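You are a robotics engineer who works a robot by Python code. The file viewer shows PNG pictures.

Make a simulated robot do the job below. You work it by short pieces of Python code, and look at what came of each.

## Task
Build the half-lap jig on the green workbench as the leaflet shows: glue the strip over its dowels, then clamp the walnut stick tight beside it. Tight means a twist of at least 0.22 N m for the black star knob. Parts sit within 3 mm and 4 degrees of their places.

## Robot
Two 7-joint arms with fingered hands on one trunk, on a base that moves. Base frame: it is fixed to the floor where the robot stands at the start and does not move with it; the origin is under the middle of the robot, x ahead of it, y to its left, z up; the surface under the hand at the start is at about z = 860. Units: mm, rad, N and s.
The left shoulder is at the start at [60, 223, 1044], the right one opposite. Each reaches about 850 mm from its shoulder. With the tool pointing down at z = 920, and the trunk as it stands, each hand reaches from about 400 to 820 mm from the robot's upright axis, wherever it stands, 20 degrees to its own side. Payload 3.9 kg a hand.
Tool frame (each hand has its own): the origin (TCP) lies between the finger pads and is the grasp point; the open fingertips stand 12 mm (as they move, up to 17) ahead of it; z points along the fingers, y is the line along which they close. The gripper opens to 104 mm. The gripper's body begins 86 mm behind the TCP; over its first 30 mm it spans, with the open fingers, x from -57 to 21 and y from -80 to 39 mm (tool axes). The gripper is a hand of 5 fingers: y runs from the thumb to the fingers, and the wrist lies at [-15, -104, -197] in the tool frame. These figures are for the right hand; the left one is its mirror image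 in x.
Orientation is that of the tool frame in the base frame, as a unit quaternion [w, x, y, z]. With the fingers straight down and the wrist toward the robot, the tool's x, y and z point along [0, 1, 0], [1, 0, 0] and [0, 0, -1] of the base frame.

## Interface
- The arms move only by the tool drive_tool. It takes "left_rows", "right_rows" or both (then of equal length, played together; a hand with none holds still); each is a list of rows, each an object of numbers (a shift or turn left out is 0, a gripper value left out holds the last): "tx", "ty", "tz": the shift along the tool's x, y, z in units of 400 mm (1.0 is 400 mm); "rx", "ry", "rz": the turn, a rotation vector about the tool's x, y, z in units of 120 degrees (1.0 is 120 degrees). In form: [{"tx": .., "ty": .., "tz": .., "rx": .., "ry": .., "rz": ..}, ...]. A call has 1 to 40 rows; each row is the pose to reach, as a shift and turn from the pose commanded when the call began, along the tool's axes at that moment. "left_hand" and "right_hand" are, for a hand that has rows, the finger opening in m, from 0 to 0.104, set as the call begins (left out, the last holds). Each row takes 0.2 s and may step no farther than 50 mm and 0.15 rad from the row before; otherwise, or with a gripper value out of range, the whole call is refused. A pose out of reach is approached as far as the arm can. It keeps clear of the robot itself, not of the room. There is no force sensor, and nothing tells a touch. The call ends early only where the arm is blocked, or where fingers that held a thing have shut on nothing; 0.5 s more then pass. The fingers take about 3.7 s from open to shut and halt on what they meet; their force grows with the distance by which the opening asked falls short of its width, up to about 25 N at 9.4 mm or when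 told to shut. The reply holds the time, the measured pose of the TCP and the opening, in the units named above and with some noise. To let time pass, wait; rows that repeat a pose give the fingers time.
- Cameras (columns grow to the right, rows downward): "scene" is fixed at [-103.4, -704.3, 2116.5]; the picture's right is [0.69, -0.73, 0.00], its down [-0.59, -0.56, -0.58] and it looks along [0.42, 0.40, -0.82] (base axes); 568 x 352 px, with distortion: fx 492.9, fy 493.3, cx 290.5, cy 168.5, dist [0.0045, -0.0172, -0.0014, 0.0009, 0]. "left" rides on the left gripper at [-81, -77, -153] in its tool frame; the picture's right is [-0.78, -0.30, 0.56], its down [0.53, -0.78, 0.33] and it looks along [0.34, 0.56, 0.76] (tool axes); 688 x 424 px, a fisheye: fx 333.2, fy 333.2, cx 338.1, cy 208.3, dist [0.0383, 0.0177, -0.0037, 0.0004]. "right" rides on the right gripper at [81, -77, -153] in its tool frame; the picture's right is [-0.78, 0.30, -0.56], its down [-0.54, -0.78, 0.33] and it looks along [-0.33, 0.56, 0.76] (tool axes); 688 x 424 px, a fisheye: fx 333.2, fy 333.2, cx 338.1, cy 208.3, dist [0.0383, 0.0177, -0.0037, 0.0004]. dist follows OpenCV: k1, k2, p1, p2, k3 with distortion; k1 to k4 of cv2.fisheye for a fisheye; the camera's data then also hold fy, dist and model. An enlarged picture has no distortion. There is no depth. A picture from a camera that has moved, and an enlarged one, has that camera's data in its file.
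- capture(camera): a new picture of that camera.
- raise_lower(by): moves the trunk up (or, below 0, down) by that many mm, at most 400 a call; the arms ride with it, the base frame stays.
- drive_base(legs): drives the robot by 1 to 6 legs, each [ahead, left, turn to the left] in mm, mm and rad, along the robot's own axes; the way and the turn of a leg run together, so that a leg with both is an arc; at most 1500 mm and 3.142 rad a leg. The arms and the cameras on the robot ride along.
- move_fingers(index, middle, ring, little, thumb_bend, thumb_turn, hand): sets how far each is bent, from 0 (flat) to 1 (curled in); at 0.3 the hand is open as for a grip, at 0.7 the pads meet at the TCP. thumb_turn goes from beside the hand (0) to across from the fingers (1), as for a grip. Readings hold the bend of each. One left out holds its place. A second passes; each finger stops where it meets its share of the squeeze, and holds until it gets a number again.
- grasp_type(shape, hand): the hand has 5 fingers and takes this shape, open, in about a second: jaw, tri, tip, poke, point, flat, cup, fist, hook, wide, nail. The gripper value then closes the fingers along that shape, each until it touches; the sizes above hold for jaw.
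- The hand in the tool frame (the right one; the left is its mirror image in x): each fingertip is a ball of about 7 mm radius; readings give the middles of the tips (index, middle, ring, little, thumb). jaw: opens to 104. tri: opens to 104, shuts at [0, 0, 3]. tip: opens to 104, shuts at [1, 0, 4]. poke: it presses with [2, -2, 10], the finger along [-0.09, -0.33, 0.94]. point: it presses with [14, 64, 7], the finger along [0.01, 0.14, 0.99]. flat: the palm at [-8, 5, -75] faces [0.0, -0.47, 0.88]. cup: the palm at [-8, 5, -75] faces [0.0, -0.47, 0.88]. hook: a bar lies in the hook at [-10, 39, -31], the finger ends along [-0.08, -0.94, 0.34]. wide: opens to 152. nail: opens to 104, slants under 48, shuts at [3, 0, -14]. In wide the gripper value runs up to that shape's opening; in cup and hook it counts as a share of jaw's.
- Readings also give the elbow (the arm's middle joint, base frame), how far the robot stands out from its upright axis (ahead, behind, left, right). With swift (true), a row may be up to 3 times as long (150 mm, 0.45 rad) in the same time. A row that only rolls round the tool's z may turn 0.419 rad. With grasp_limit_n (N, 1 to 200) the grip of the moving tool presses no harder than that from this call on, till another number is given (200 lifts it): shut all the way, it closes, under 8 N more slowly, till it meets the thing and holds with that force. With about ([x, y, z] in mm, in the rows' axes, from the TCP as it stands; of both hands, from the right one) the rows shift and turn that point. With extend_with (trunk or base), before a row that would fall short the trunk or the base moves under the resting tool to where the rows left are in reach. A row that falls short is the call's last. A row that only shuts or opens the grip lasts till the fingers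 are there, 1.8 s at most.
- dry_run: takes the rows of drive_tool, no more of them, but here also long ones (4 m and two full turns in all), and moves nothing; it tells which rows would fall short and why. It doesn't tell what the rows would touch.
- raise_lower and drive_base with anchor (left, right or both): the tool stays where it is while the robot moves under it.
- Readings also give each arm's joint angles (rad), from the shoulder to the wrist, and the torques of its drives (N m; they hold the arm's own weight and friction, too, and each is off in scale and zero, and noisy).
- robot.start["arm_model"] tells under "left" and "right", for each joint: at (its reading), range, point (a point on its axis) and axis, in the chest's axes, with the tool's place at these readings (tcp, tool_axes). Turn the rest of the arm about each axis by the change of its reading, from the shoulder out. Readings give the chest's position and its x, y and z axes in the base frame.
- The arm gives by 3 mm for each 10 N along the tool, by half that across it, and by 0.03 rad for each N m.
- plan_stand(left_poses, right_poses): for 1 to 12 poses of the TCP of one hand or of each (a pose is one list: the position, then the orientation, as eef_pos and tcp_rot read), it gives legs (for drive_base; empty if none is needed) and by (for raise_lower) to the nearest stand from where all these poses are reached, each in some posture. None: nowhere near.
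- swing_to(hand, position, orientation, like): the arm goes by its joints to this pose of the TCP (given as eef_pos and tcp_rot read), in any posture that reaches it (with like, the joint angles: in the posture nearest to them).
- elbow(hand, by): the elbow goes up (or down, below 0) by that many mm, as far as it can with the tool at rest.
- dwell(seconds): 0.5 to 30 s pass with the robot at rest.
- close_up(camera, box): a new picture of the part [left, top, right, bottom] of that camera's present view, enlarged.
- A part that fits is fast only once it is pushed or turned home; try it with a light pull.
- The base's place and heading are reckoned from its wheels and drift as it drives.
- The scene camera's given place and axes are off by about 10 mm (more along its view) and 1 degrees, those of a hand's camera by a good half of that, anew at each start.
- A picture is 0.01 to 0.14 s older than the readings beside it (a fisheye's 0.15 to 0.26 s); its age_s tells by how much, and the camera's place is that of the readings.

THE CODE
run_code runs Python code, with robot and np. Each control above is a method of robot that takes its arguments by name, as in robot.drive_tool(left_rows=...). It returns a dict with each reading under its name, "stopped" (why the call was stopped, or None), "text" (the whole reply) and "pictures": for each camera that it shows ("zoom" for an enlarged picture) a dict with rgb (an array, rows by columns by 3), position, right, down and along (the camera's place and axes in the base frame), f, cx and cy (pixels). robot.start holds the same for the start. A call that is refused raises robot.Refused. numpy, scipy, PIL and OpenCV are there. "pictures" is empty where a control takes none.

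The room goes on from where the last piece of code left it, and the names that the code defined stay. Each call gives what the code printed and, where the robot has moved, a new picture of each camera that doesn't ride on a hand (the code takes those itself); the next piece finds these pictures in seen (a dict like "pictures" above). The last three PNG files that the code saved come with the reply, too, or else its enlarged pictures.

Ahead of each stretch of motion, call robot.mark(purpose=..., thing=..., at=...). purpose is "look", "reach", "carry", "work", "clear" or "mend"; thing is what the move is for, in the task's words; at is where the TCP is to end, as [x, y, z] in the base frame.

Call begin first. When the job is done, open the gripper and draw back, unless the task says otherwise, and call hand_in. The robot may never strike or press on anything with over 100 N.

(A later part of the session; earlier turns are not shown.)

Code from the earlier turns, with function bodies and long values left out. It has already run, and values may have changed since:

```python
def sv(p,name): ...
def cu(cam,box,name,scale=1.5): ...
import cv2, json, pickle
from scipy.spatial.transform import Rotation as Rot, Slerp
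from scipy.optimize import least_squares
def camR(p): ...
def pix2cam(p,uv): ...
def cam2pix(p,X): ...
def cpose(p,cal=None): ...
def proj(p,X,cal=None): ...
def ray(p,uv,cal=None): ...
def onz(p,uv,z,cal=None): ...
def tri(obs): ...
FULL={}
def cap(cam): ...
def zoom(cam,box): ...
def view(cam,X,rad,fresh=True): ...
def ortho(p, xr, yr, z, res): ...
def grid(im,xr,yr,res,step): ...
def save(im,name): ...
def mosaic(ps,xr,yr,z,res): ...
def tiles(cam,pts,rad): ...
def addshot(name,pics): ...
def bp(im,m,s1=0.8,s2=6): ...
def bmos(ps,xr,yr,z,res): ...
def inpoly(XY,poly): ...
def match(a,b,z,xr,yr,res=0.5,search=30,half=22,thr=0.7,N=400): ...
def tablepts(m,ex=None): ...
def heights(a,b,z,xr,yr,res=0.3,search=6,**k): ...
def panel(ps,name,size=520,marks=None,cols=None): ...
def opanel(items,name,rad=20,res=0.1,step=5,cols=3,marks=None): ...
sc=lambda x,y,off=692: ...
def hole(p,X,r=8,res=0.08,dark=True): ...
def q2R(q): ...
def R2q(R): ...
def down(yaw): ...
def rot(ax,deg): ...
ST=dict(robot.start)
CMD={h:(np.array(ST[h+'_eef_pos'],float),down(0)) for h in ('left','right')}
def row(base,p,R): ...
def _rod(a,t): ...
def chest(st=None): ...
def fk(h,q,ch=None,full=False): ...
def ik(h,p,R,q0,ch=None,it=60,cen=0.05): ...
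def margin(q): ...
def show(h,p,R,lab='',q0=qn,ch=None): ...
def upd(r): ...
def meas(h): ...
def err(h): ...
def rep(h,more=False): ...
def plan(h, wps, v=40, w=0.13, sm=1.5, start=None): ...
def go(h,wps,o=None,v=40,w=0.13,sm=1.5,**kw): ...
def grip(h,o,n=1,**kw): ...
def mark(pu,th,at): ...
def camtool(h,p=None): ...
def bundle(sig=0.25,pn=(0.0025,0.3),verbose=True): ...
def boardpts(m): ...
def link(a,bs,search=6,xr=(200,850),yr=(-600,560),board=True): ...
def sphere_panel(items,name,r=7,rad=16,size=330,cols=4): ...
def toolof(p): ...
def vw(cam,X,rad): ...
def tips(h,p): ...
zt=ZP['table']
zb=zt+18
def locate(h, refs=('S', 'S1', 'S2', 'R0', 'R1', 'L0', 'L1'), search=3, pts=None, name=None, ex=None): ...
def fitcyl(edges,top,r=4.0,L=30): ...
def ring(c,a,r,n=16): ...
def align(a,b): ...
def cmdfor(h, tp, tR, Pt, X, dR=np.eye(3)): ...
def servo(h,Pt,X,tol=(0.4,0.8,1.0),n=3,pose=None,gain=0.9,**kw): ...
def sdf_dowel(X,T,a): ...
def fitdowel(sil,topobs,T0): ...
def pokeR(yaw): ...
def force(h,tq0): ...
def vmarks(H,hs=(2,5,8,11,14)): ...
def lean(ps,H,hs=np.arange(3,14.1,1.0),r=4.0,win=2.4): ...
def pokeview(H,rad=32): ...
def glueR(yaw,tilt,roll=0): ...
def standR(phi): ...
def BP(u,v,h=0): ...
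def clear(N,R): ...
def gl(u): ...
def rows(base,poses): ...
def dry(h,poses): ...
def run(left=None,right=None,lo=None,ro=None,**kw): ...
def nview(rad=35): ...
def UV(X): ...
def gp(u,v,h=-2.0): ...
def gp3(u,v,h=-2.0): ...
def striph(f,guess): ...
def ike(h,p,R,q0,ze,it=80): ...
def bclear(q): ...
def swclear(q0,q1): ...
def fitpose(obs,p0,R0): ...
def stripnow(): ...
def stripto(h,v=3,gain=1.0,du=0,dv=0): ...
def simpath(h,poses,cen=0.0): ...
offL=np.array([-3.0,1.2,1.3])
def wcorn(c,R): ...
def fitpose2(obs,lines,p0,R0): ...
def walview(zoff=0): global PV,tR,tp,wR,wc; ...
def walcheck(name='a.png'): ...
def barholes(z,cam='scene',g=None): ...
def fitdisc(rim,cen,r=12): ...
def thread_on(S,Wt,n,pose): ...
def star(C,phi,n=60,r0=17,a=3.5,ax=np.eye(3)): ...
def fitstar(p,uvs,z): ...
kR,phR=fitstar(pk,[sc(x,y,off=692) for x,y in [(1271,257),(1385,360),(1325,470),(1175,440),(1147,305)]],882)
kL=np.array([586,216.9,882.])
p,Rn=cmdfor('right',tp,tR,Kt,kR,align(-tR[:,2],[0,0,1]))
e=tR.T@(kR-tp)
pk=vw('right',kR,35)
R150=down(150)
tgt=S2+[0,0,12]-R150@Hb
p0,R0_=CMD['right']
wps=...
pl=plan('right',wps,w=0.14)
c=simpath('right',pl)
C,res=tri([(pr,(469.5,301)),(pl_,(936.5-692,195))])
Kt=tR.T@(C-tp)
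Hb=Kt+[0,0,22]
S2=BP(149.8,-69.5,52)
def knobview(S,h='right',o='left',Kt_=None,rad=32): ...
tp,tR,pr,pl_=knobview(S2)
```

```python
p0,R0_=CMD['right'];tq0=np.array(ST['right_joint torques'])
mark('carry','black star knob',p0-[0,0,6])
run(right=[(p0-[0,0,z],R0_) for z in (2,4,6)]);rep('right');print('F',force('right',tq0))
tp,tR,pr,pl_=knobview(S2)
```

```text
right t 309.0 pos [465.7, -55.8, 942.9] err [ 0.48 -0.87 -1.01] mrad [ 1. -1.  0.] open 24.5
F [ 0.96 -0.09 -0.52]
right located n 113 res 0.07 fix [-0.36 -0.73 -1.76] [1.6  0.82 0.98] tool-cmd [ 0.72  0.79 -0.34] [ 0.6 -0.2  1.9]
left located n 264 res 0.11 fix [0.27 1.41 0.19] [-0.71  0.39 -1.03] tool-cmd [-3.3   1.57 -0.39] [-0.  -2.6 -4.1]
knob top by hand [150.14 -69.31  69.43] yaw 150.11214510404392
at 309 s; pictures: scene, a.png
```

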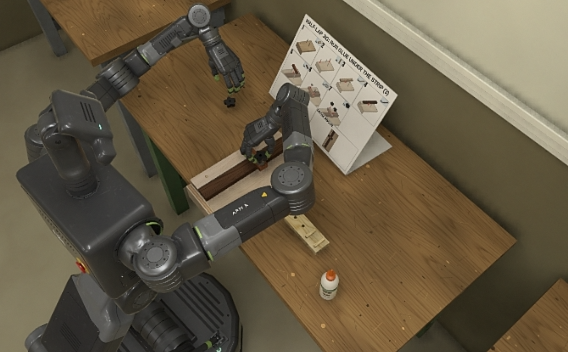

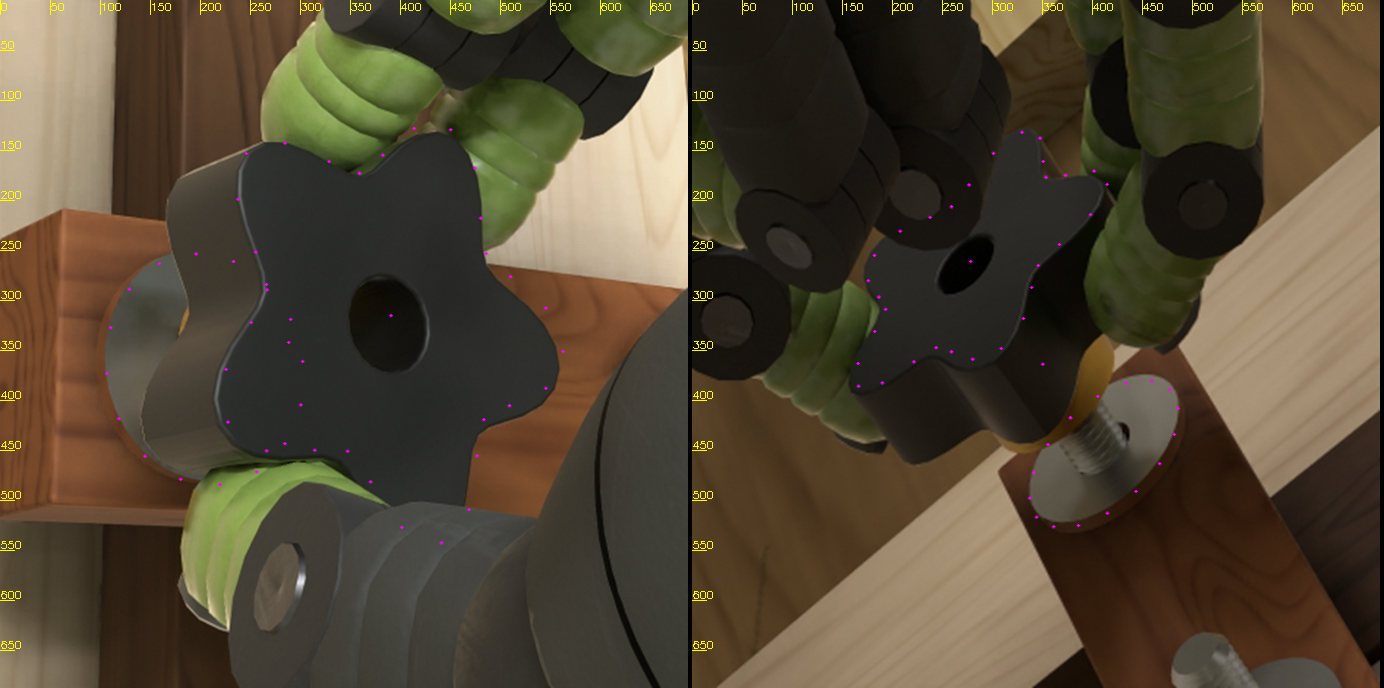

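```python
p0,R0_=CMD['right']
mark('carry','black star knob',p0-[0,0,6])
run(right=[(p0-[0,0,z],R0_) for z in (2,4,6)]);rep('right');print('F',force('right',tq0))
tp,tR,pr,pl_=knobview(S2)
```

```text
right t 310.1 pos [464.2, -55.4, 936.8] err [-1.02 -0.47 -1.11] mrad [-1.  3.  0.] open 26.4
F [2.96 0.5  0.14]
right located n 115 res 0.06 fix [-0.55 -1.95  0.52] [2.02 0.54 1.28] tool-cmd [0.41 0.47 0.17] [-1.   0.3  1.9]
left located n 253 res 0.11 fix [0.34 1.54 0.24] [-0.7   0.35 -1.11] tool-cmd [-3.41  1.52 -0.58] [ 0.  -2.4 -4.1]
knob top by hand [149.88 -69.66  63.94] yaw 150.11026284367207
at 310 s; pictures: scene, a.png
```

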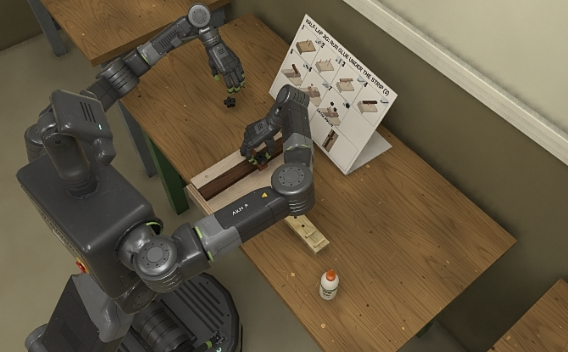

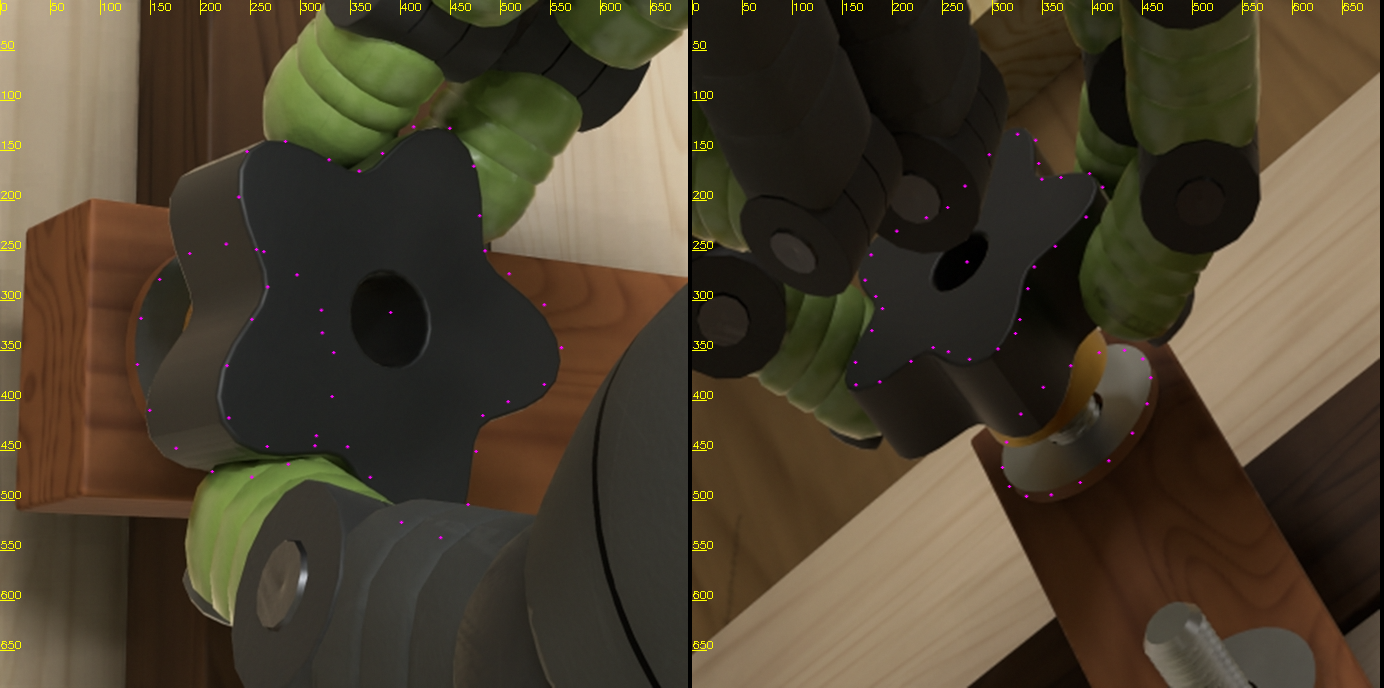

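```python
p0,R0_=CMD['right']
mark('carry','black star knob',p0-[0,0,5.5])
run(right=[(p0-[0,0,z],R0_) for z in (2,4,5.5)]);rep('right');print('F',force('right',tq0))
tp,tR,pr,pl_=knobview(S2)
```

```text
right t 311.1 pos [464.1, -55.2, 935.4] err [-1.12 -0.27  2.99] mrad [3. 0. 0.] open 26.6
F [  1.21   1.67 -10.89]
right located n 136 res 0.08 fix [-0.94  0.27 -0.11] [1.65 1.92 1.7 ] tool-cmd [-0.06  0.31  3.87] [ 3.1 -0.6  2.1]
left located n 258 res 0.11 fix [0.25 1.38 0.41] [-0.63  0.63 -1.01] tool-cmd [-3.73  1.51 -0.38] [ 0.  -2.7 -4. ]
knob top by hand [149.44 -69.9   62.14] yaw 150.121537022867
at 311 s; pictures: scene, a.png
```

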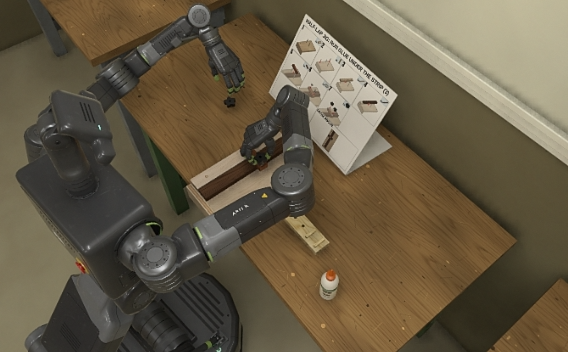

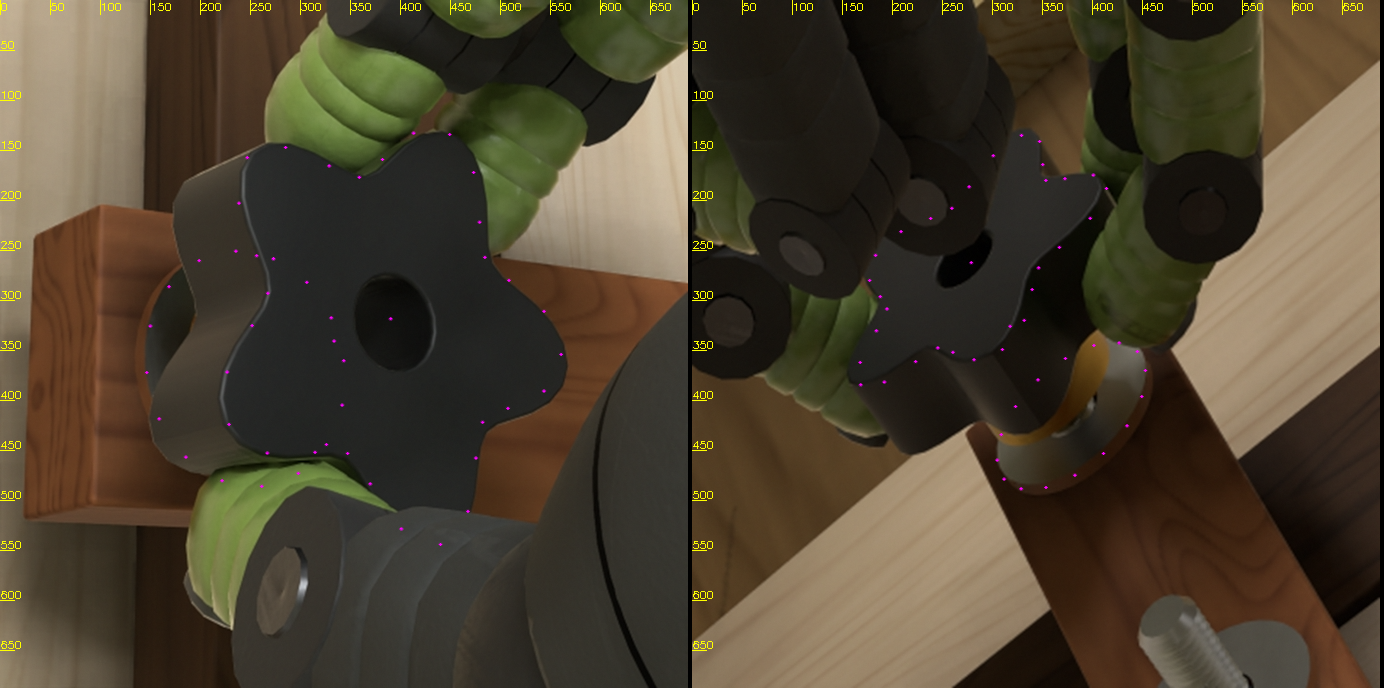

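```python
def turnposes(h,deg,step,Pt,dz=0,shift=(0,0,0)):
    p0,R0_=CMD[h];A=p0+R0_@Pt;tot=np.radians(abs(deg))
    w=[0.5]+[1]*max(0,int(np.ceil(tot/step))-1)+[0.5];s=np.cumsum(w)/np.sum(w);out=[]
    for i,k in enumerate(s):
        R=R0_@Rot.from_rotvec([0,0,np.radians(deg)*k]).as_matrix()   # + is clockwise from above
        out.append((A+np.array(shift)*min(1,(i+1)/2)+[0,0,dz*k]-R@Pt,R))
    return out
Kt=np.array([0.3,-1.3,-4.3])
pl=turnposes('right',216,0.2,Kt,dz=-0.75,shift=(0,0,1.5));print(len(pl));c=simpath('right',pl)
if c>30:
    mark('work','black star knob',pl[-1][0])
    r=run(right=pl);rep('right',True);print(r['stopped'],ST['right_elbow'])
    tp,tR,pr,pl_=knobview(S2)
```

```text
20
elbow z 1166.0 end [ 330. -217. 1279.] m 0.40 {'hand': 316, 'wrist': 294, 'fore': 144, 'upper': 137, 'cam': 299, 'elbow': 121}
right t 315.6 pos [467.9, -57.0, 936.7] err [1.45 0.15 3.53] mrad [-2. -1. -2.] open 26.3
  q [1.927, 0.11, -1.993, 1.63, 1.518, -1.74, 2.59] tq [17.73, 0.31, 6.61, -0.94, 0.32, -0.59, -0.18] 
  tips [[8.2, 18.2, 3.4], [-8.8, 19.8, 4.1], [-24.9, -4.3, -66.7], [-36.9, -4.4, -71.4], [-0.2, -21.7, 2.1]] bend [0.62, 0.6, 1.0, 1.0, 0.58, 1.0] chest [-11.9, 1.3, 1154.4] base [-0.8, -2.0, -0.002]
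None [340.5, -241.6, 1240.7]
right located n 88 res 0.10 fix [ 3.72 -2.66 10.49] [-1.16  0.79  0.21] tool-cmd [0.49 0.32 2.63] [-1.4 -3.1  9.4]
left located n 255 res 0.10 fix [0.1  1.57 0.27] [-0.52  0.68 -1.33] tool-cmd [-3.22  1.81 -0.67] [-0.4 -2.5 -4.3]
knob top by hand [150.12 -69.82  62.03] yaw -65.45961377998792
at 316 s; pictures: scene, a.png
```

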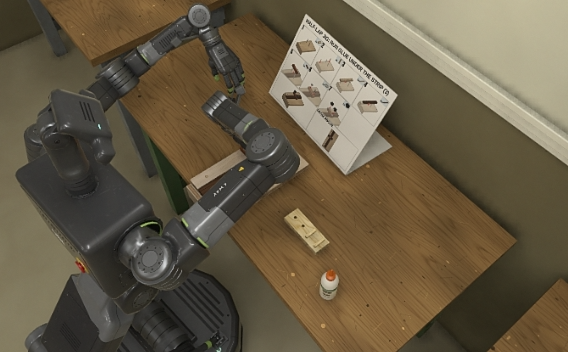

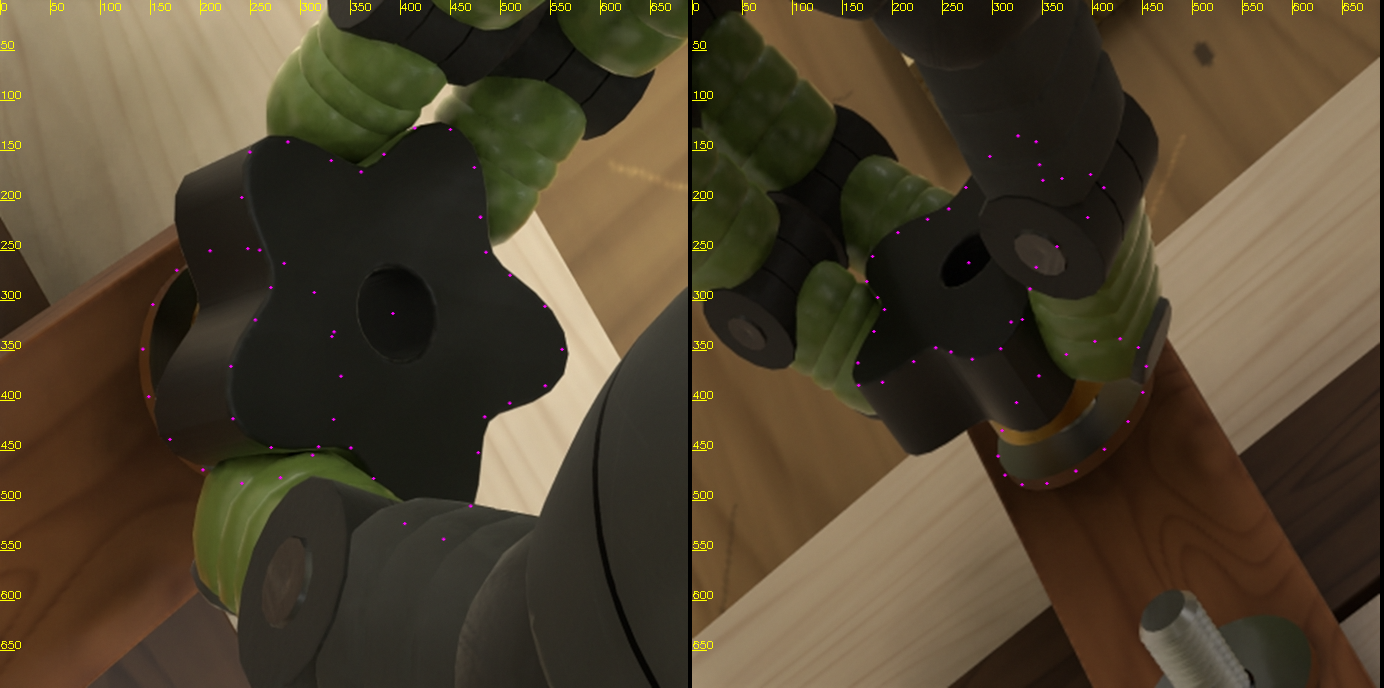

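```python
KIM=[]
def kshot(o='left',S=None):
    S=S2 if S is None else S
    locate(o,search=7);p=vw(o,S-[0,0,6],34);KIM.append(p);return p
kshot()
def back(h,deg,Pt,rise=1.0,step=0.33,o=50):
    pl=[CMD[h]]+turnposes(h,-deg,step,Pt,shift=(0,0,rise))
    mark('work','black star knob',pl[-1][0])
    r=run(**{h:pl,h[0]+'o':o});rep(h);return r
def stroke(h,deg,Pt,push=1.0,step=0.22,lim=15,shift=(0,0,0)):
    pl=[CMD[h]]+turnposes(h,deg,step,Pt,dz=-1.25*deg/360,shift=np.array(shift)+(0,0,-push))
    mark('work','black star knob',pl[-1][0])
    r=run(**{h:pl,h[0]+'o':0},grasp_limit_n=lim);rep(h,True);return r
back('right',216,Kt,rise=3.0)
tp,tR=locate('right',search=7);print(UV(tp+tR@Kt),ST['right_elbow'])
kshot();panel([KIM[-2],KIM[-1],vw('right',S2+[0,0,4],45)],'a.png',marks=[S2+[0,0,10]]+list(star(tp+tR@Kt,150,30)))
```

```text
left located n 254 res 0.11 fix [0.14 1.86 0.26] [-0.48  0.67 -1.33] tool-cmd [-3.18  1.8  -0.68] [-0.3 -2.3 -4.3]
right t 320.1 pos [464.1, -55.2, 935.3] err [-1.12 -0.27 -0.86] mrad [5. 4. 4.] open 50.1
right located n 109 res 0.08 fix [ 2.63  0.16 -4.26] [0.96 3.54 1.17] tool-cmd [-0.02  1.61 -0.28] [9.4 4.  2.2]
[149.49 -68.65  62.11] [342.1, -304.4, 1153.0]
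left located n 257 res 0.11 fix [0.69 2.3  0.33] [-0.51  0.7  -1.57] tool-cmd [-3.12  1.78 -0.94] [ 0.5 -1.7 -4.2]
at 320 s; pictures: scene
```

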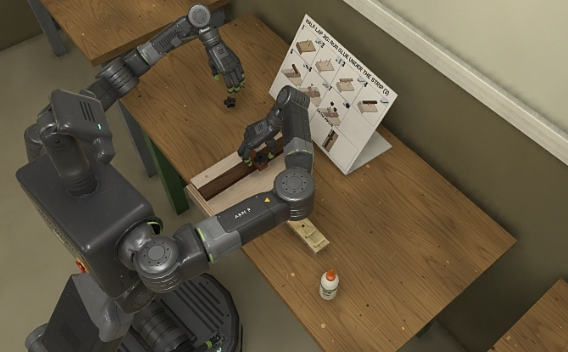

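View /tmp/a.png

```text
The path /tmp/a.png does not exist. Please provide a valid path.
```

```python
import os;print(os.getcwd())
panel([KIM[-1],vw('right',S2+[0,0,4],45)],'a.png',marks=[S2+[0,0,10]]+list(star(tp+tR@Kt,150,30)))
pl=turnposes('right',216,0.22,Kt)
simpath('right',pl);simpath('right',pl,cen=0.02);simpath('right',pl,cen=0.1)
```

```text
/workdir/runs/start0
elbow z 1149.0 end [ 347. -250. 1217.] m 0.17 {'hand': 316, 'wrist': 295, 'fore': 122, 'upper': 115, 'cam': 299, 'elbow': 95}
elbow z 1122.0 end [ 349. -255. 1203.] m 0.12 {'hand': 316, 'wrist': 295, 'fore': 82, 'upper': 75, 'cam': 299, 'elbow': 51}
elbow z 1083.0 end [ 341. -238. 1248.] m 0.29 {'hand': 316, 'wrist': 295, 'fore': 48, 'upper': 41, 'cam': 299, 'elbow': 20}
at 320 s; pictures: a.png
```

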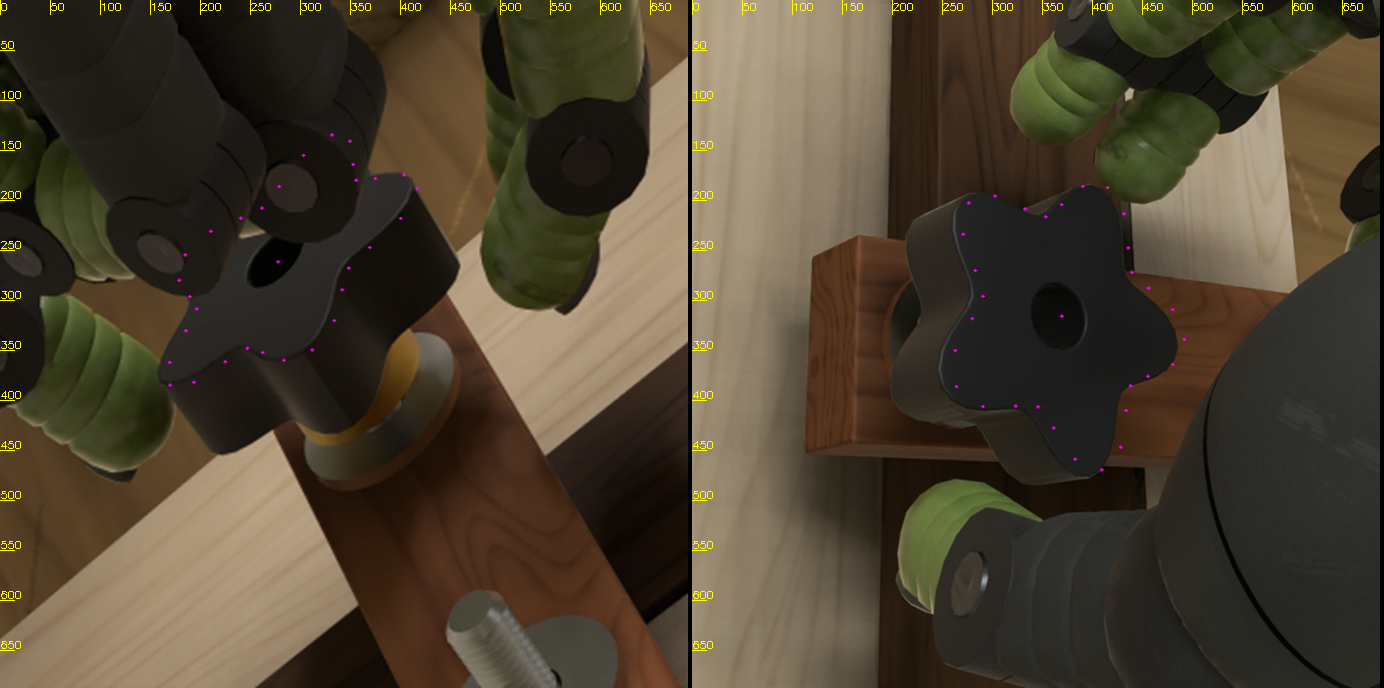

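```python
stroke('right',216,Kt);print(ST['right_elbow']);kshot()
back('right',216,Kt);print(ST['right_elbow'])
tp,tR=locate('right',search=7);print(UV(tp+tR@Kt))
kshot();panel([KIM[-1],vw('right',S2+[0,0,4],45)],'a.png',marks=[S2+[0,0,10]]+list(star(tp+tR@Kt,150,30)))
def pshift(a,b,uv,half=28,s=25):
    # shift (px in a's picture) of a patch between two pictures of one standing camera
    A=cv2.cvtColor(a['rgb'].astype(np.uint8),cv2.COLOR_RGB2GRAY).astype(np.float32);B=cv2.cvtColor(b['rgb'].astype(np.uint8),cv2.COLOR_RGB2GRAY).astype(np.float32)
    u,v=map(int,uv);T=A[v-half:v+half,u-half:u+half];W=B[v-half-s:v+half+s,u-half-s:u+half+s]
    m=cv2.matchTemplate(W,T,cv2.TM_CCOEFF_NORMED);j,i=np.unravel_index(m.argmax(),m.shape)
    f=lambda l,c,r:0.5*(l-r)/(l-2*c+r)
    return np.array([i-s+f(*m[j,i-1:i+2]),j-s+f(*m[j-1:j+2,i])]),m.max()
a,b=KIM[1],KIM[-1]
d1,_=pshift(a,b,(225,440));d2,_=pshift(a,b,(475,620));dz=proj(a,np.array([S2-[0,0,1]]))[0]-proj(a,np.array([S2]))[0]
print(d1,d2,dz,(d1-d2)@dz/(dz@dz))
```

```text
right t 325.7 pos [465.8, -56.8, 934.4] err [-0.65  0.35 -0.02] mrad [ 2. -2. -4.] open 26.1
  q [1.817, 0.154, -1.859, 1.641, 1.408, -1.866, 2.587] tq [20.02, -0.14, 7.72, -0.95, 0.19, -1.13, -0.18] 
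  tips [[10.0, 20.6, 3.9], [-8.8, 19.4, 4.3], [-24.8, -4.2, -64.6], [-37.2, -4.9, -69.5], [1.3, -21.4, 2.4]] bend [0.6, 0.61, 1.0, 1.0, 0.59, 1.0] chest [-11.1, 0.6, 1154.1] base [-0.8, -2.0, -0.002]
[349.7, -253.7, 1208.4]
left located n 293 res 0.10 fix [-0.57  0.64  0.53] [0.01 0.47 0.26] tool-cmd [-2.8   1.61 -0.85] [ 0.4 -1.6 -4.3]
right t 330.1 pos [465.8, -54.0, 934.9] err [ 0.58  0.93 -0.51] mrad [ 5. -0.  0.] open 49.4
[344.7, -305.3, 1148.2]
right located n 111 res 0.07 fix [ 0.35 -0.06 -0.27] [2.2  1.51 0.75] tool-cmd [0.5  1.15 0.93] [8.7 0.9 2. ]
[150.06 -69.03  62.57]
left located n 259 res 0.11 fix [-0.85  0.96  0.65] [ 0.11  1.03 -0.11] tool-cmd [-3.08  1.83 -1.04] [ 0.6 -1.4 -4.3]
[2.83 4.79] [-0.26 -0.5 ] [3.87 5.82] 0.8755439015936458
at 330 s; pictures: scene, a.png
```

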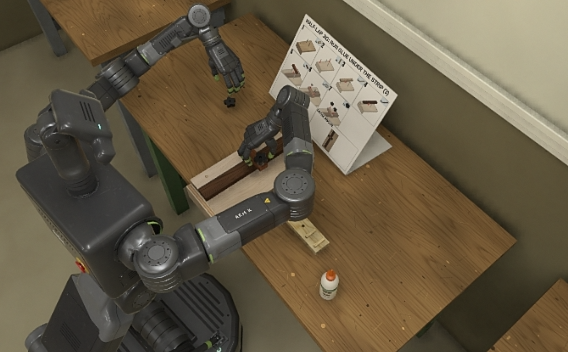

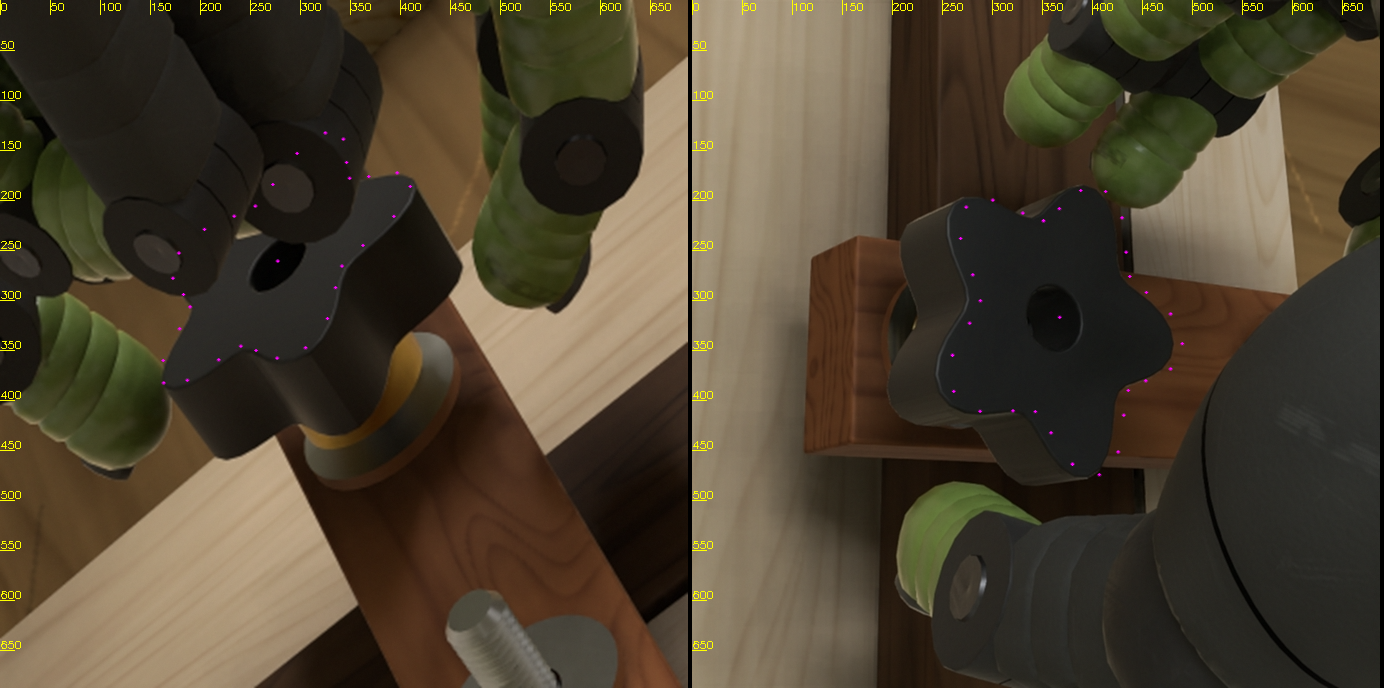

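```python
for k in range(2):
    r=stroke('right',216,Kt);print(ST['right_elbow'])
    if r['stopped'] or abs(err('right')[1][2])>0.015: print('resist');break
    r=back('right',216,Kt);print(ST['right_elbow'])
    b=kshot();d1,c1=pshift(a,b,(225,440));d2,c2=pshift(a,b,(475,620));print(d1,d2,c1,c2,'sunk',(d1-d2)@dz/(dz@dz))
    if r['stopped'] or ST['right_elbow'][2]<1130 or np.abs(d2).max()>10: break
tp,tR=locate('right',search=7);print(UV(tp+tR@Kt))
pr=vw('right',S2+[0,0,4],32);pl_=vw('left',S2-[0,0,4],24)
panel([pl_,pr],'a.png',marks=[S2+[0,0,8]]+list(ring(S2-[0,0,16],[0,0,1],12,24)))
```

```text
right t 335.6 pos [466.5, -56.5, 933.9] err [0.05 0.65 0.23] mrad [-4. -4. -2.] open 23.0
  q [1.827, 0.147, -1.876, 1.634, 1.419, -1.854, 2.585] tq [18.26, 0.54, 6.72, -1.08, 0.27, -1.22, -0.1] 
  tips [[9.4, 19.1, 5.8], [-10.1, 17.7, 3.3], [-25.1, -3.3, -66.2], [-37.0, -5.8, -70.0], [-0.3, -21.2, 3.9]] bend [0.6, 0.63, 1.0, 1.0, 0.59, 1.0] chest [-10.7, 2.3, 1156.4] base [-0.8, -2.0, -0.002]
[348.0, -254.3, 1211.7]
right t 339.7 pos [465.5, -55.3, 934.1] err [ 0.28 -0.37 -0.56] mrad [ 4.  1. -4.] open 49.9
[343.7, -307.3, 1145.3]
left located n 260 res 0.10 fix [-0.51  1.02  0.6 ] [ 0.07  0.71 -0.21] tool-cmd [-3.11  1.58 -1.12] [ 0.8 -1.4 -4.3]
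[9.   9.96] [-0.1   0.04] 0.9365558 0.9961024 sunk 1.9029451772647228
right t 345.2 pos [466.5, -57.0, 932.5] err [ 0.05  0.15 -0.42] mrad [-2. -1. -6.] open 25.5
  q [1.817, 0.15, -1.869, 1.632, 1.412, -1.857, 2.583] tq [20.14, 0.9, 6.94, -1.0, -0.13, -1.41, -0.03] 
  tips [[9.1, 21.0, 4.4], [-8.0, 19.1, 3.9], [-25.0, -4.2, -65.8], [-36.9, -5.7, -71.0], [0.4, -20.4, 3.5]] bend [0.59, 0.61, 1.0, 1.0, 0.59, 1.0] chest [-9.8, 0.8, 1156.2] base [-0.8, -2.0, -0.002]
[344.9, -254.7, 1210.3]
right t 349.7 pos [465.7, -55.1, 933.5] err [ 0.48 -0.17 -0.41] mrad [ 4. -1.  4.] open 50.3
[341.2, -302.8, 1143.2]
left located n 263 res 0.11 fix [-1.   -0.26  0.39] [0.13 0.75 0.88] tool-cmd [-3.08  1.78 -0.37] [ 0.5 -2.4 -4.2]
[15.99 16.98] [2.83 3.1 ] 0.92670643 0.99059296 sunk 2.6962209250308544
right located n 110 res 0.06 fix [ 1.66 -1.24 -4.15] [1.9  1.8  0.39] tool-cmd [-0.1   1.36  0.69] [8.  0.4 0. ]
[149.43 -68.9   60.83]
at 350 s; pictures: scene, a.png
```

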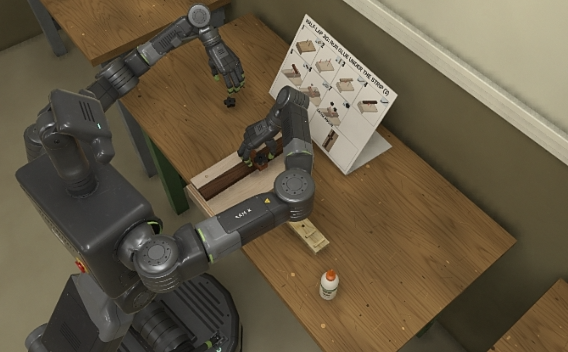

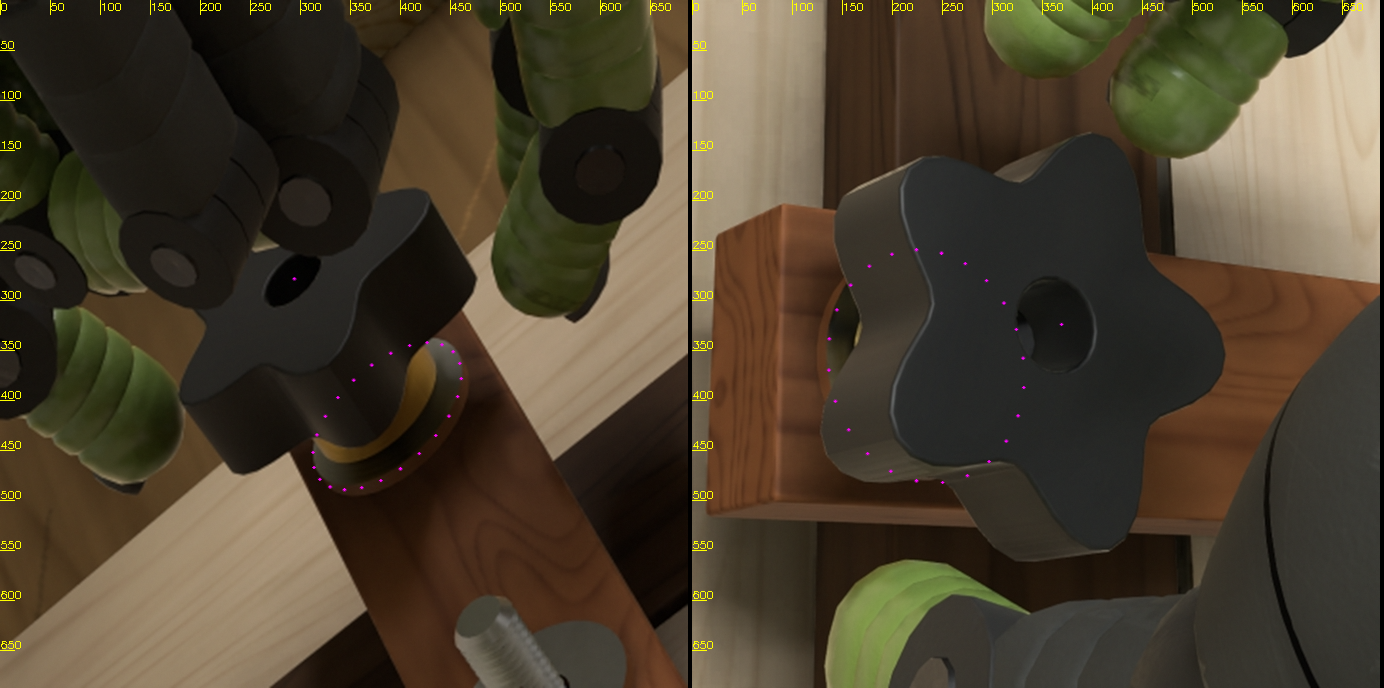

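```python
def fitring(p,uvs,xy0,z0,r0,free):
    def f(x):
        d=dict(x=xy0[0],y=xy0[1],z=z0,r=r0);d.update(zip(free,x));X=onz(p,np.array(uvs,float),d['z']);return np.hypot(X[:,0]-d['x'],X[:,1]-d['y'])-d['r']
    d=dict(x=xy0[0],y=xy0[1],z=z0,r=r0);s=least_squares(f,[d[k] for k in free]);d.update(zip(free,s.x));print(UV(np.array([d['x'],d['y'],d['z']])),'r',d['r'],'res',np.abs(s.fun).max());return d
C,res=tri([(pl_,(292.5,280)),(pr,(1056-692,324.5))]);print(UV(C),res)
fitring(pl_,[(314,447),(325,460),(345,463),(375,456),(400,440),(420,416),(433,390),(436,370),(428,349)],C[:2],zb+37,10,['z','r','x'])
walcheck()
```

```text
[149.97 -69.92  59.76] [0.12, 0.12]
[150.15 -69.89  38.02] r 9.86052792908595 res 0.42151041307697845
at 350 s; pictures: a.png
```

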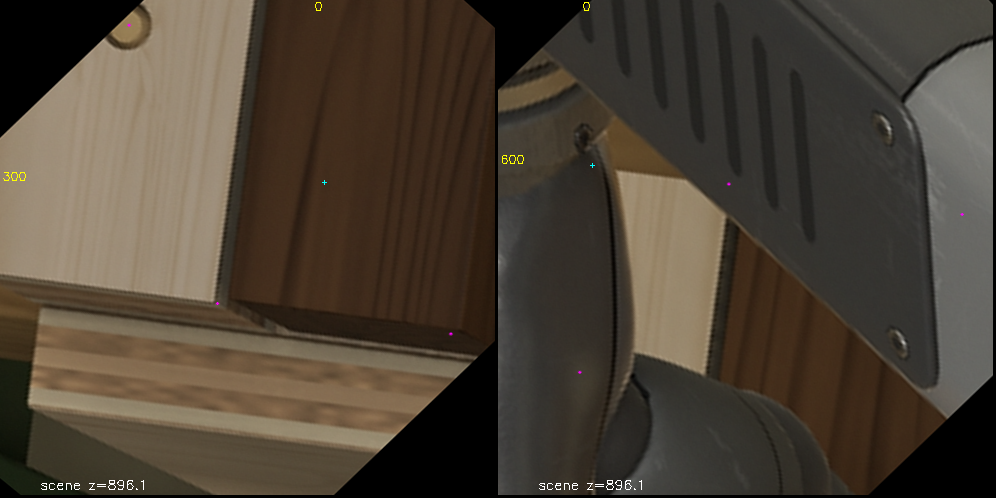

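```python
r=stroke('right',216,Kt);print(ST['right_elbow'])
p0,R0_=CMD['right']
WR=np.array([520,-230,990.]);RW=down(94)
wps=[(p0+[0,0,32],R0_,16),(p0+[8,-45,70],down(-20),30),(p0+[30,-120,75],down(45),30),(WR,RW,25)]
plR=plan('right',wps,w=0.145);print(len(plR));simpath('right',plR);simpath('right',plR,cen=0.02);dry('right',wps)
RkL=down(-81)
wl=[(kL+[0,0,50],RkL,22),(kL+[0,0,22]-offL,RkL,12)]
plL=plan('left',wl);simpath('left',plL);dry('left',wl);print(offL)
b=kshot();panel([b,vw('left',kL,40)],'a.png',marks=list(star(kL,-81,30)))
```

```text
right t 355.2 pos [465.9, -56.2, 931.4] err [-0.55  0.95 -0.77] mrad [1. 3. 2.] open 25.0
  q [1.817, 0.154, -1.864, 1.635, 1.408, -1.859, 2.574] tq [19.98, 0.77, 7.11, -0.57, -0.16, -1.24, -0.17] 
  tips [[9.9, 18.8, 4.2], [-9.0, 18.0, 2.8], [-25.2, -3.5, -66.6], [-36.6, -5.7, -71.2], [-0.4, -21.1, 1.9]] bend [0.61, 0.62, 1.0, 1.0, 0.59, 1.0] chest [-11.1, 2.4, 1153.3] base [-0.8, -2.0, -0.002]
[348.1, -254.5, 1207.8]
23
elbow z 1174.0 end [ 262. -448. 1174.] m 0.63 {'hand': 218, 'wrist': 238, 'fore': 124, 'upper': 122, 'cam': 208, 'elbow': 108}
elbow z 1133.0 end [ 266. -444. 1133.] m 0.50 {'hand': 218, 'wrist': 238, 'fore': 88, 'upper': 83, 'cam': 208, 'elbow': 64}
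elbow z 1038.0 end [ 296.  378. 1038.] m 0.47 
[-3.   1.2  1.3]
left located n 252 res 0.09 fix [-0.13  1.04  0.46] [-0.13  0.35 -0.71] tool-cmd [-3.04  1.58 -1.71] [ 0.9 -1.2 -4.4]
at 355 s; pictures: scene, a.png
```

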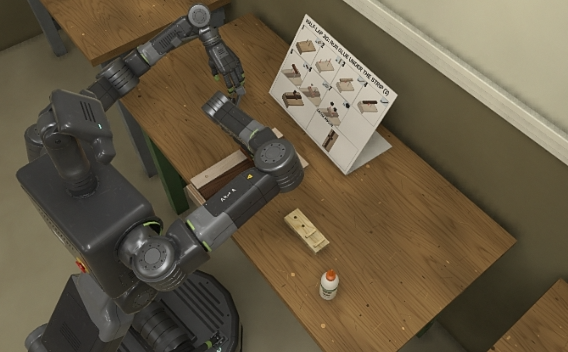

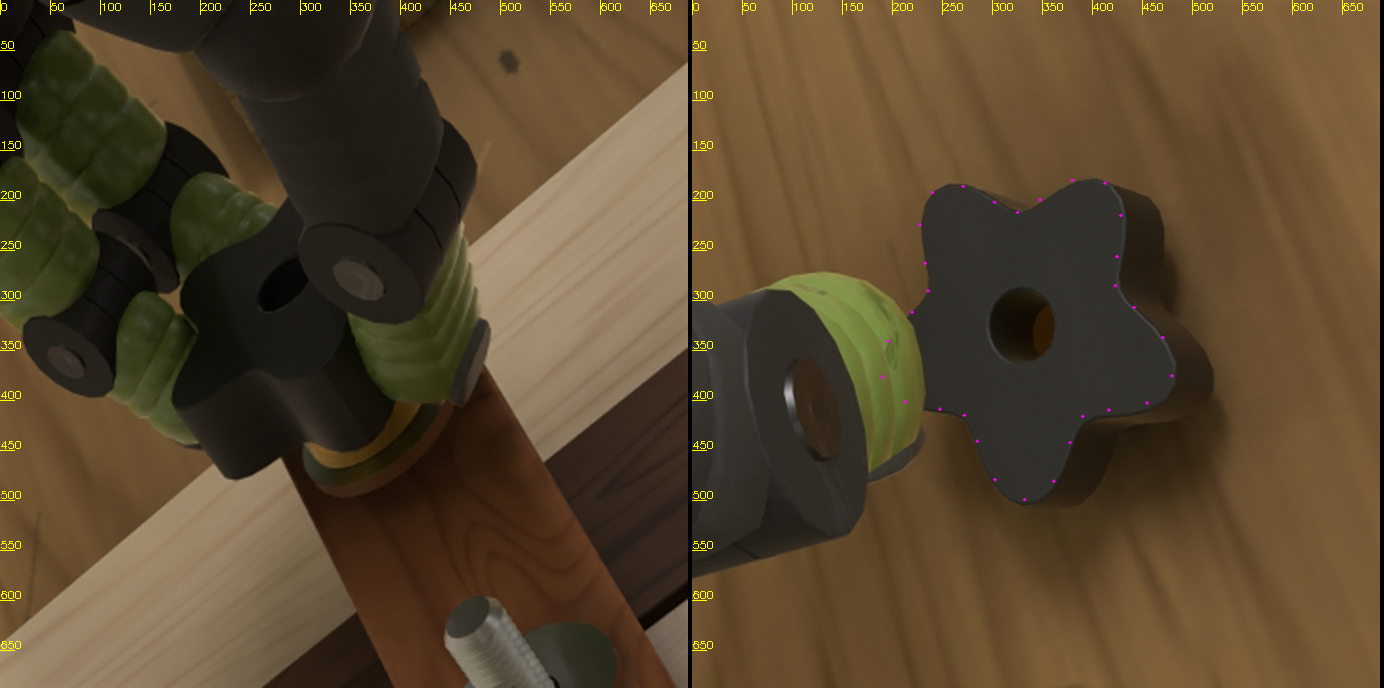

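```python
ps=cap('scene');print(onz(ps,np.array([[269,92],[345,174.]]),zt))
mark('reach','black star knob',kL-[0,0,3.5])
upd(robot.grasp_type(shape='tri',hand='left'))
plR2=[CMD['right']]+plR
r=run(left=[CMD['left']]+plan('left',[(kL+[0,0,50]-offL,RkL,6),(kL+[0,0,22]-offL,RkL,5)]),right=plR2,lo=54,ro=50);rep('left',True);rep('right');print(ST['right_elbow'])
tpl,tRl=locate('left',search=7);print(tRl.T@(kL-tpl))
locate('right',refs=('S','S1','S2','S3','R0','R1'),search=7)
panel([vw('left',kL,45),FULL['right']],'a.png',marks=list(star(kL,-81,30)))
```

```text
[[ 720.14  165.81  860.06]
 [ 639.46 -245.45  860.06]]
left t 362.8 pos [587.1, 216.9, 903.3] err [-1.9  1.2  0.6] mrad [2. 6. 1.] open 54.0
  q [1.173, 0.532, -0.735, 1.025, 1.503, -1.546, -1.105] tq [16.08, 1.54, 5.73, 3.34, 0.57, 0.39, 0.01] 
  tips [[-8.3, 33.9, 4.0], [8.9, 34.0, 3.1], [25.5, -6.9, -54.5], [36.7, -8.6, -60.5], [0.4, -34.4, 3.2]] bend [0.49, 0.49, 0.95, 0.96, 0.49, 1.0] chest [-11.8, 0.4, 1155.4] base [-0.8, -2.0, -0.002]
right t 362.8 pos [519.8, -231.4, 990.0] err [-0.2 -1.4  0. ] mrad [ 4. -2.  2.] open 50.1
[259.5, -455.7, 1176.2]
left located n 221 res 0.12 fix [-0.22  1.66  1.27] [-0.01  0.46 -0.73] tool-cmd [-3.08  0.29  0.85] [ 1.1  3.3 -1.5]
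[ 0.28 -0.86 21.55]
right located n 133 res 0.08 fix [ 0.61  1.42 -5.4 ] [1.6  0.23 1.94] tool-cmd [ 0.35 -1.21  0.57] [ 5.6 -1.6  1. ]
at 363 s; pictures: scene, a.png
```

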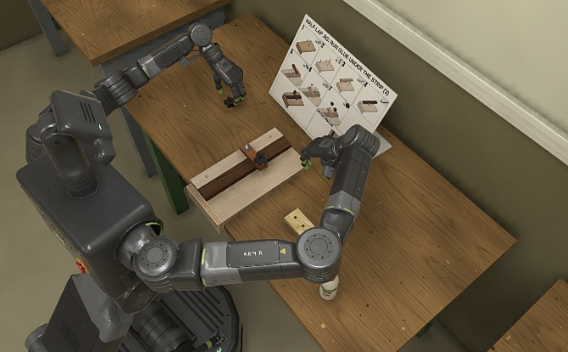

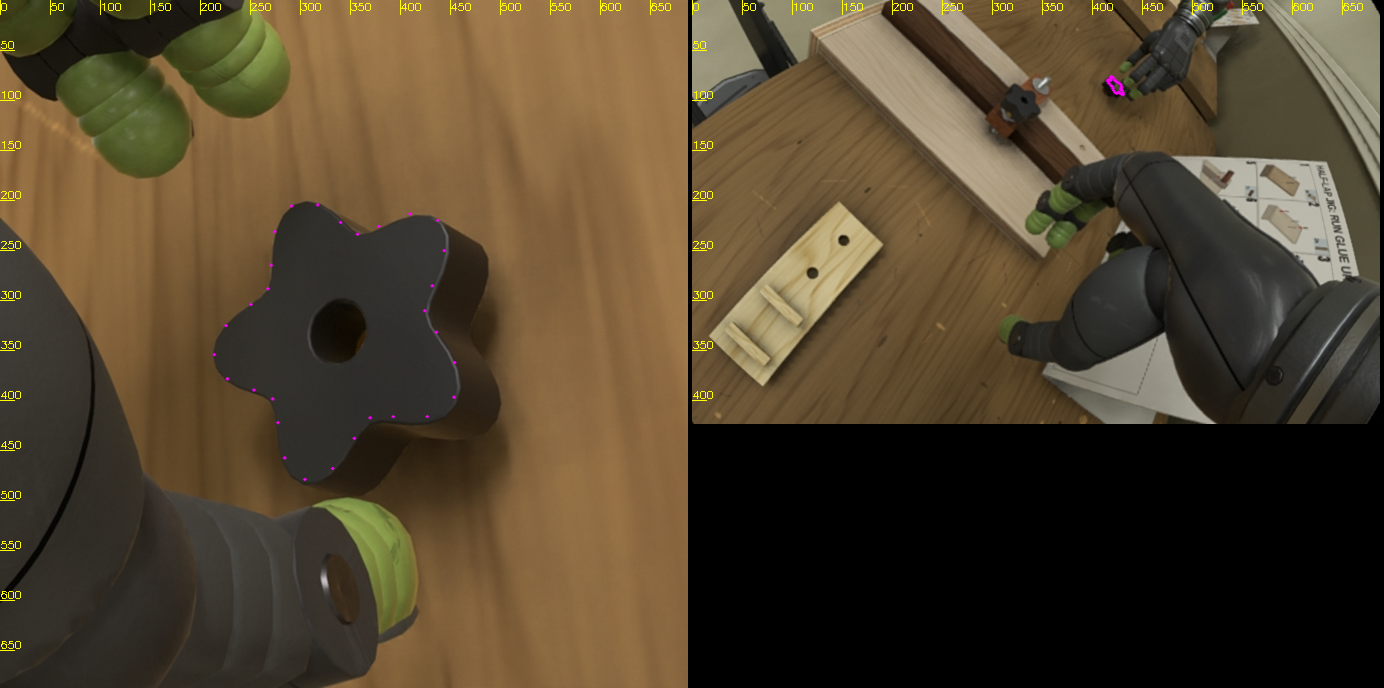

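```python
KtL=np.array([0,-1.0,-3.5])
p,Rn=cmdfor('left',tpl,tRl,KtL,kL+[-0.1,0.2,0],align(-tRl[:,2],[0,0,1]))
mark('reach','black star knob',p)
go('left',[(p,Rn)],v=9)
tpl,tRl=locate('left',search=7);e=tRl.T@(kL-tpl);print(e)
if np.all(np.abs(e-KtL)<[1.6,2.5,2]):
    grip('left',0,1,grasp_limit_n=15);rep('left',True)
    tpl,tRl=locate('left',search=7);print(tRl.T@(kL-tpl))
pk=vw('left',kL,35)
panel([pk,zoom('right',[490,150,560,205])],'a.png',marks=list(star(kL,-81,30)))
z1=zoom('scene',[275,80,370,139]);save(cv2.resize(z1['rgb'].astype(np.uint8),None,fx=3,fy=3,interpolation=cv2.INTER_CUBIC),'b.png')
```

```text
left t 364.2 pos [587.1, 217.1, 878.8] err [-2.03  1.27  1.15] mrad [ 1. -1. -1.] open 54.0
left located n 174 res 0.15 fix [-1.02  0.74  0.39] [0.17 0.88 2.25] tool-cmd [-2.72  0.79  2.04] [ 1.1 -2.4 -0.8]
[-0.35 -0.35 -2.31]
left t 366.8 pos [587.1, 217.2, 878.8] err [-2.03  1.37  1.15] mrad [ 1. -1. -1.] open 24.3
left t 366.8 pos [587.1, 217.2, 878.8] err [-2.03  1.37  1.15] mrad [ 1. -1. -1.] open 24.3
  q [1.133, 0.527, -0.735, 1.012, 1.491, -1.504, -1.143] tq [16.26, 1.85, 5.78, 3.7, 0.6, 0.4, 0.03] 
  tips [[-8.0, 17.6, 4.9], [7.0, 12.8, 3.6], [25.1, -7.5, -60.0], [35.7, -6.7, -66.3], [0.1, -25.9, 3.1]] bend [0.61, 0.66, 0.98, 1.0, 0.55, 1.0] chest [-11.8, 0.4, 1155.4] base [-0.8, -2.0, -0.002]
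left located n 172 res 0.13 fix [-0.33 -0.08  0.42] [0.47 0.23 0.81] tool-cmd [-2.49  0.19  0.63] [ 1.5 -3.4 -0.8]
[-0.47 -0.97 -3.72]
at 367 s; pictures: scene, a.png, b.png
```

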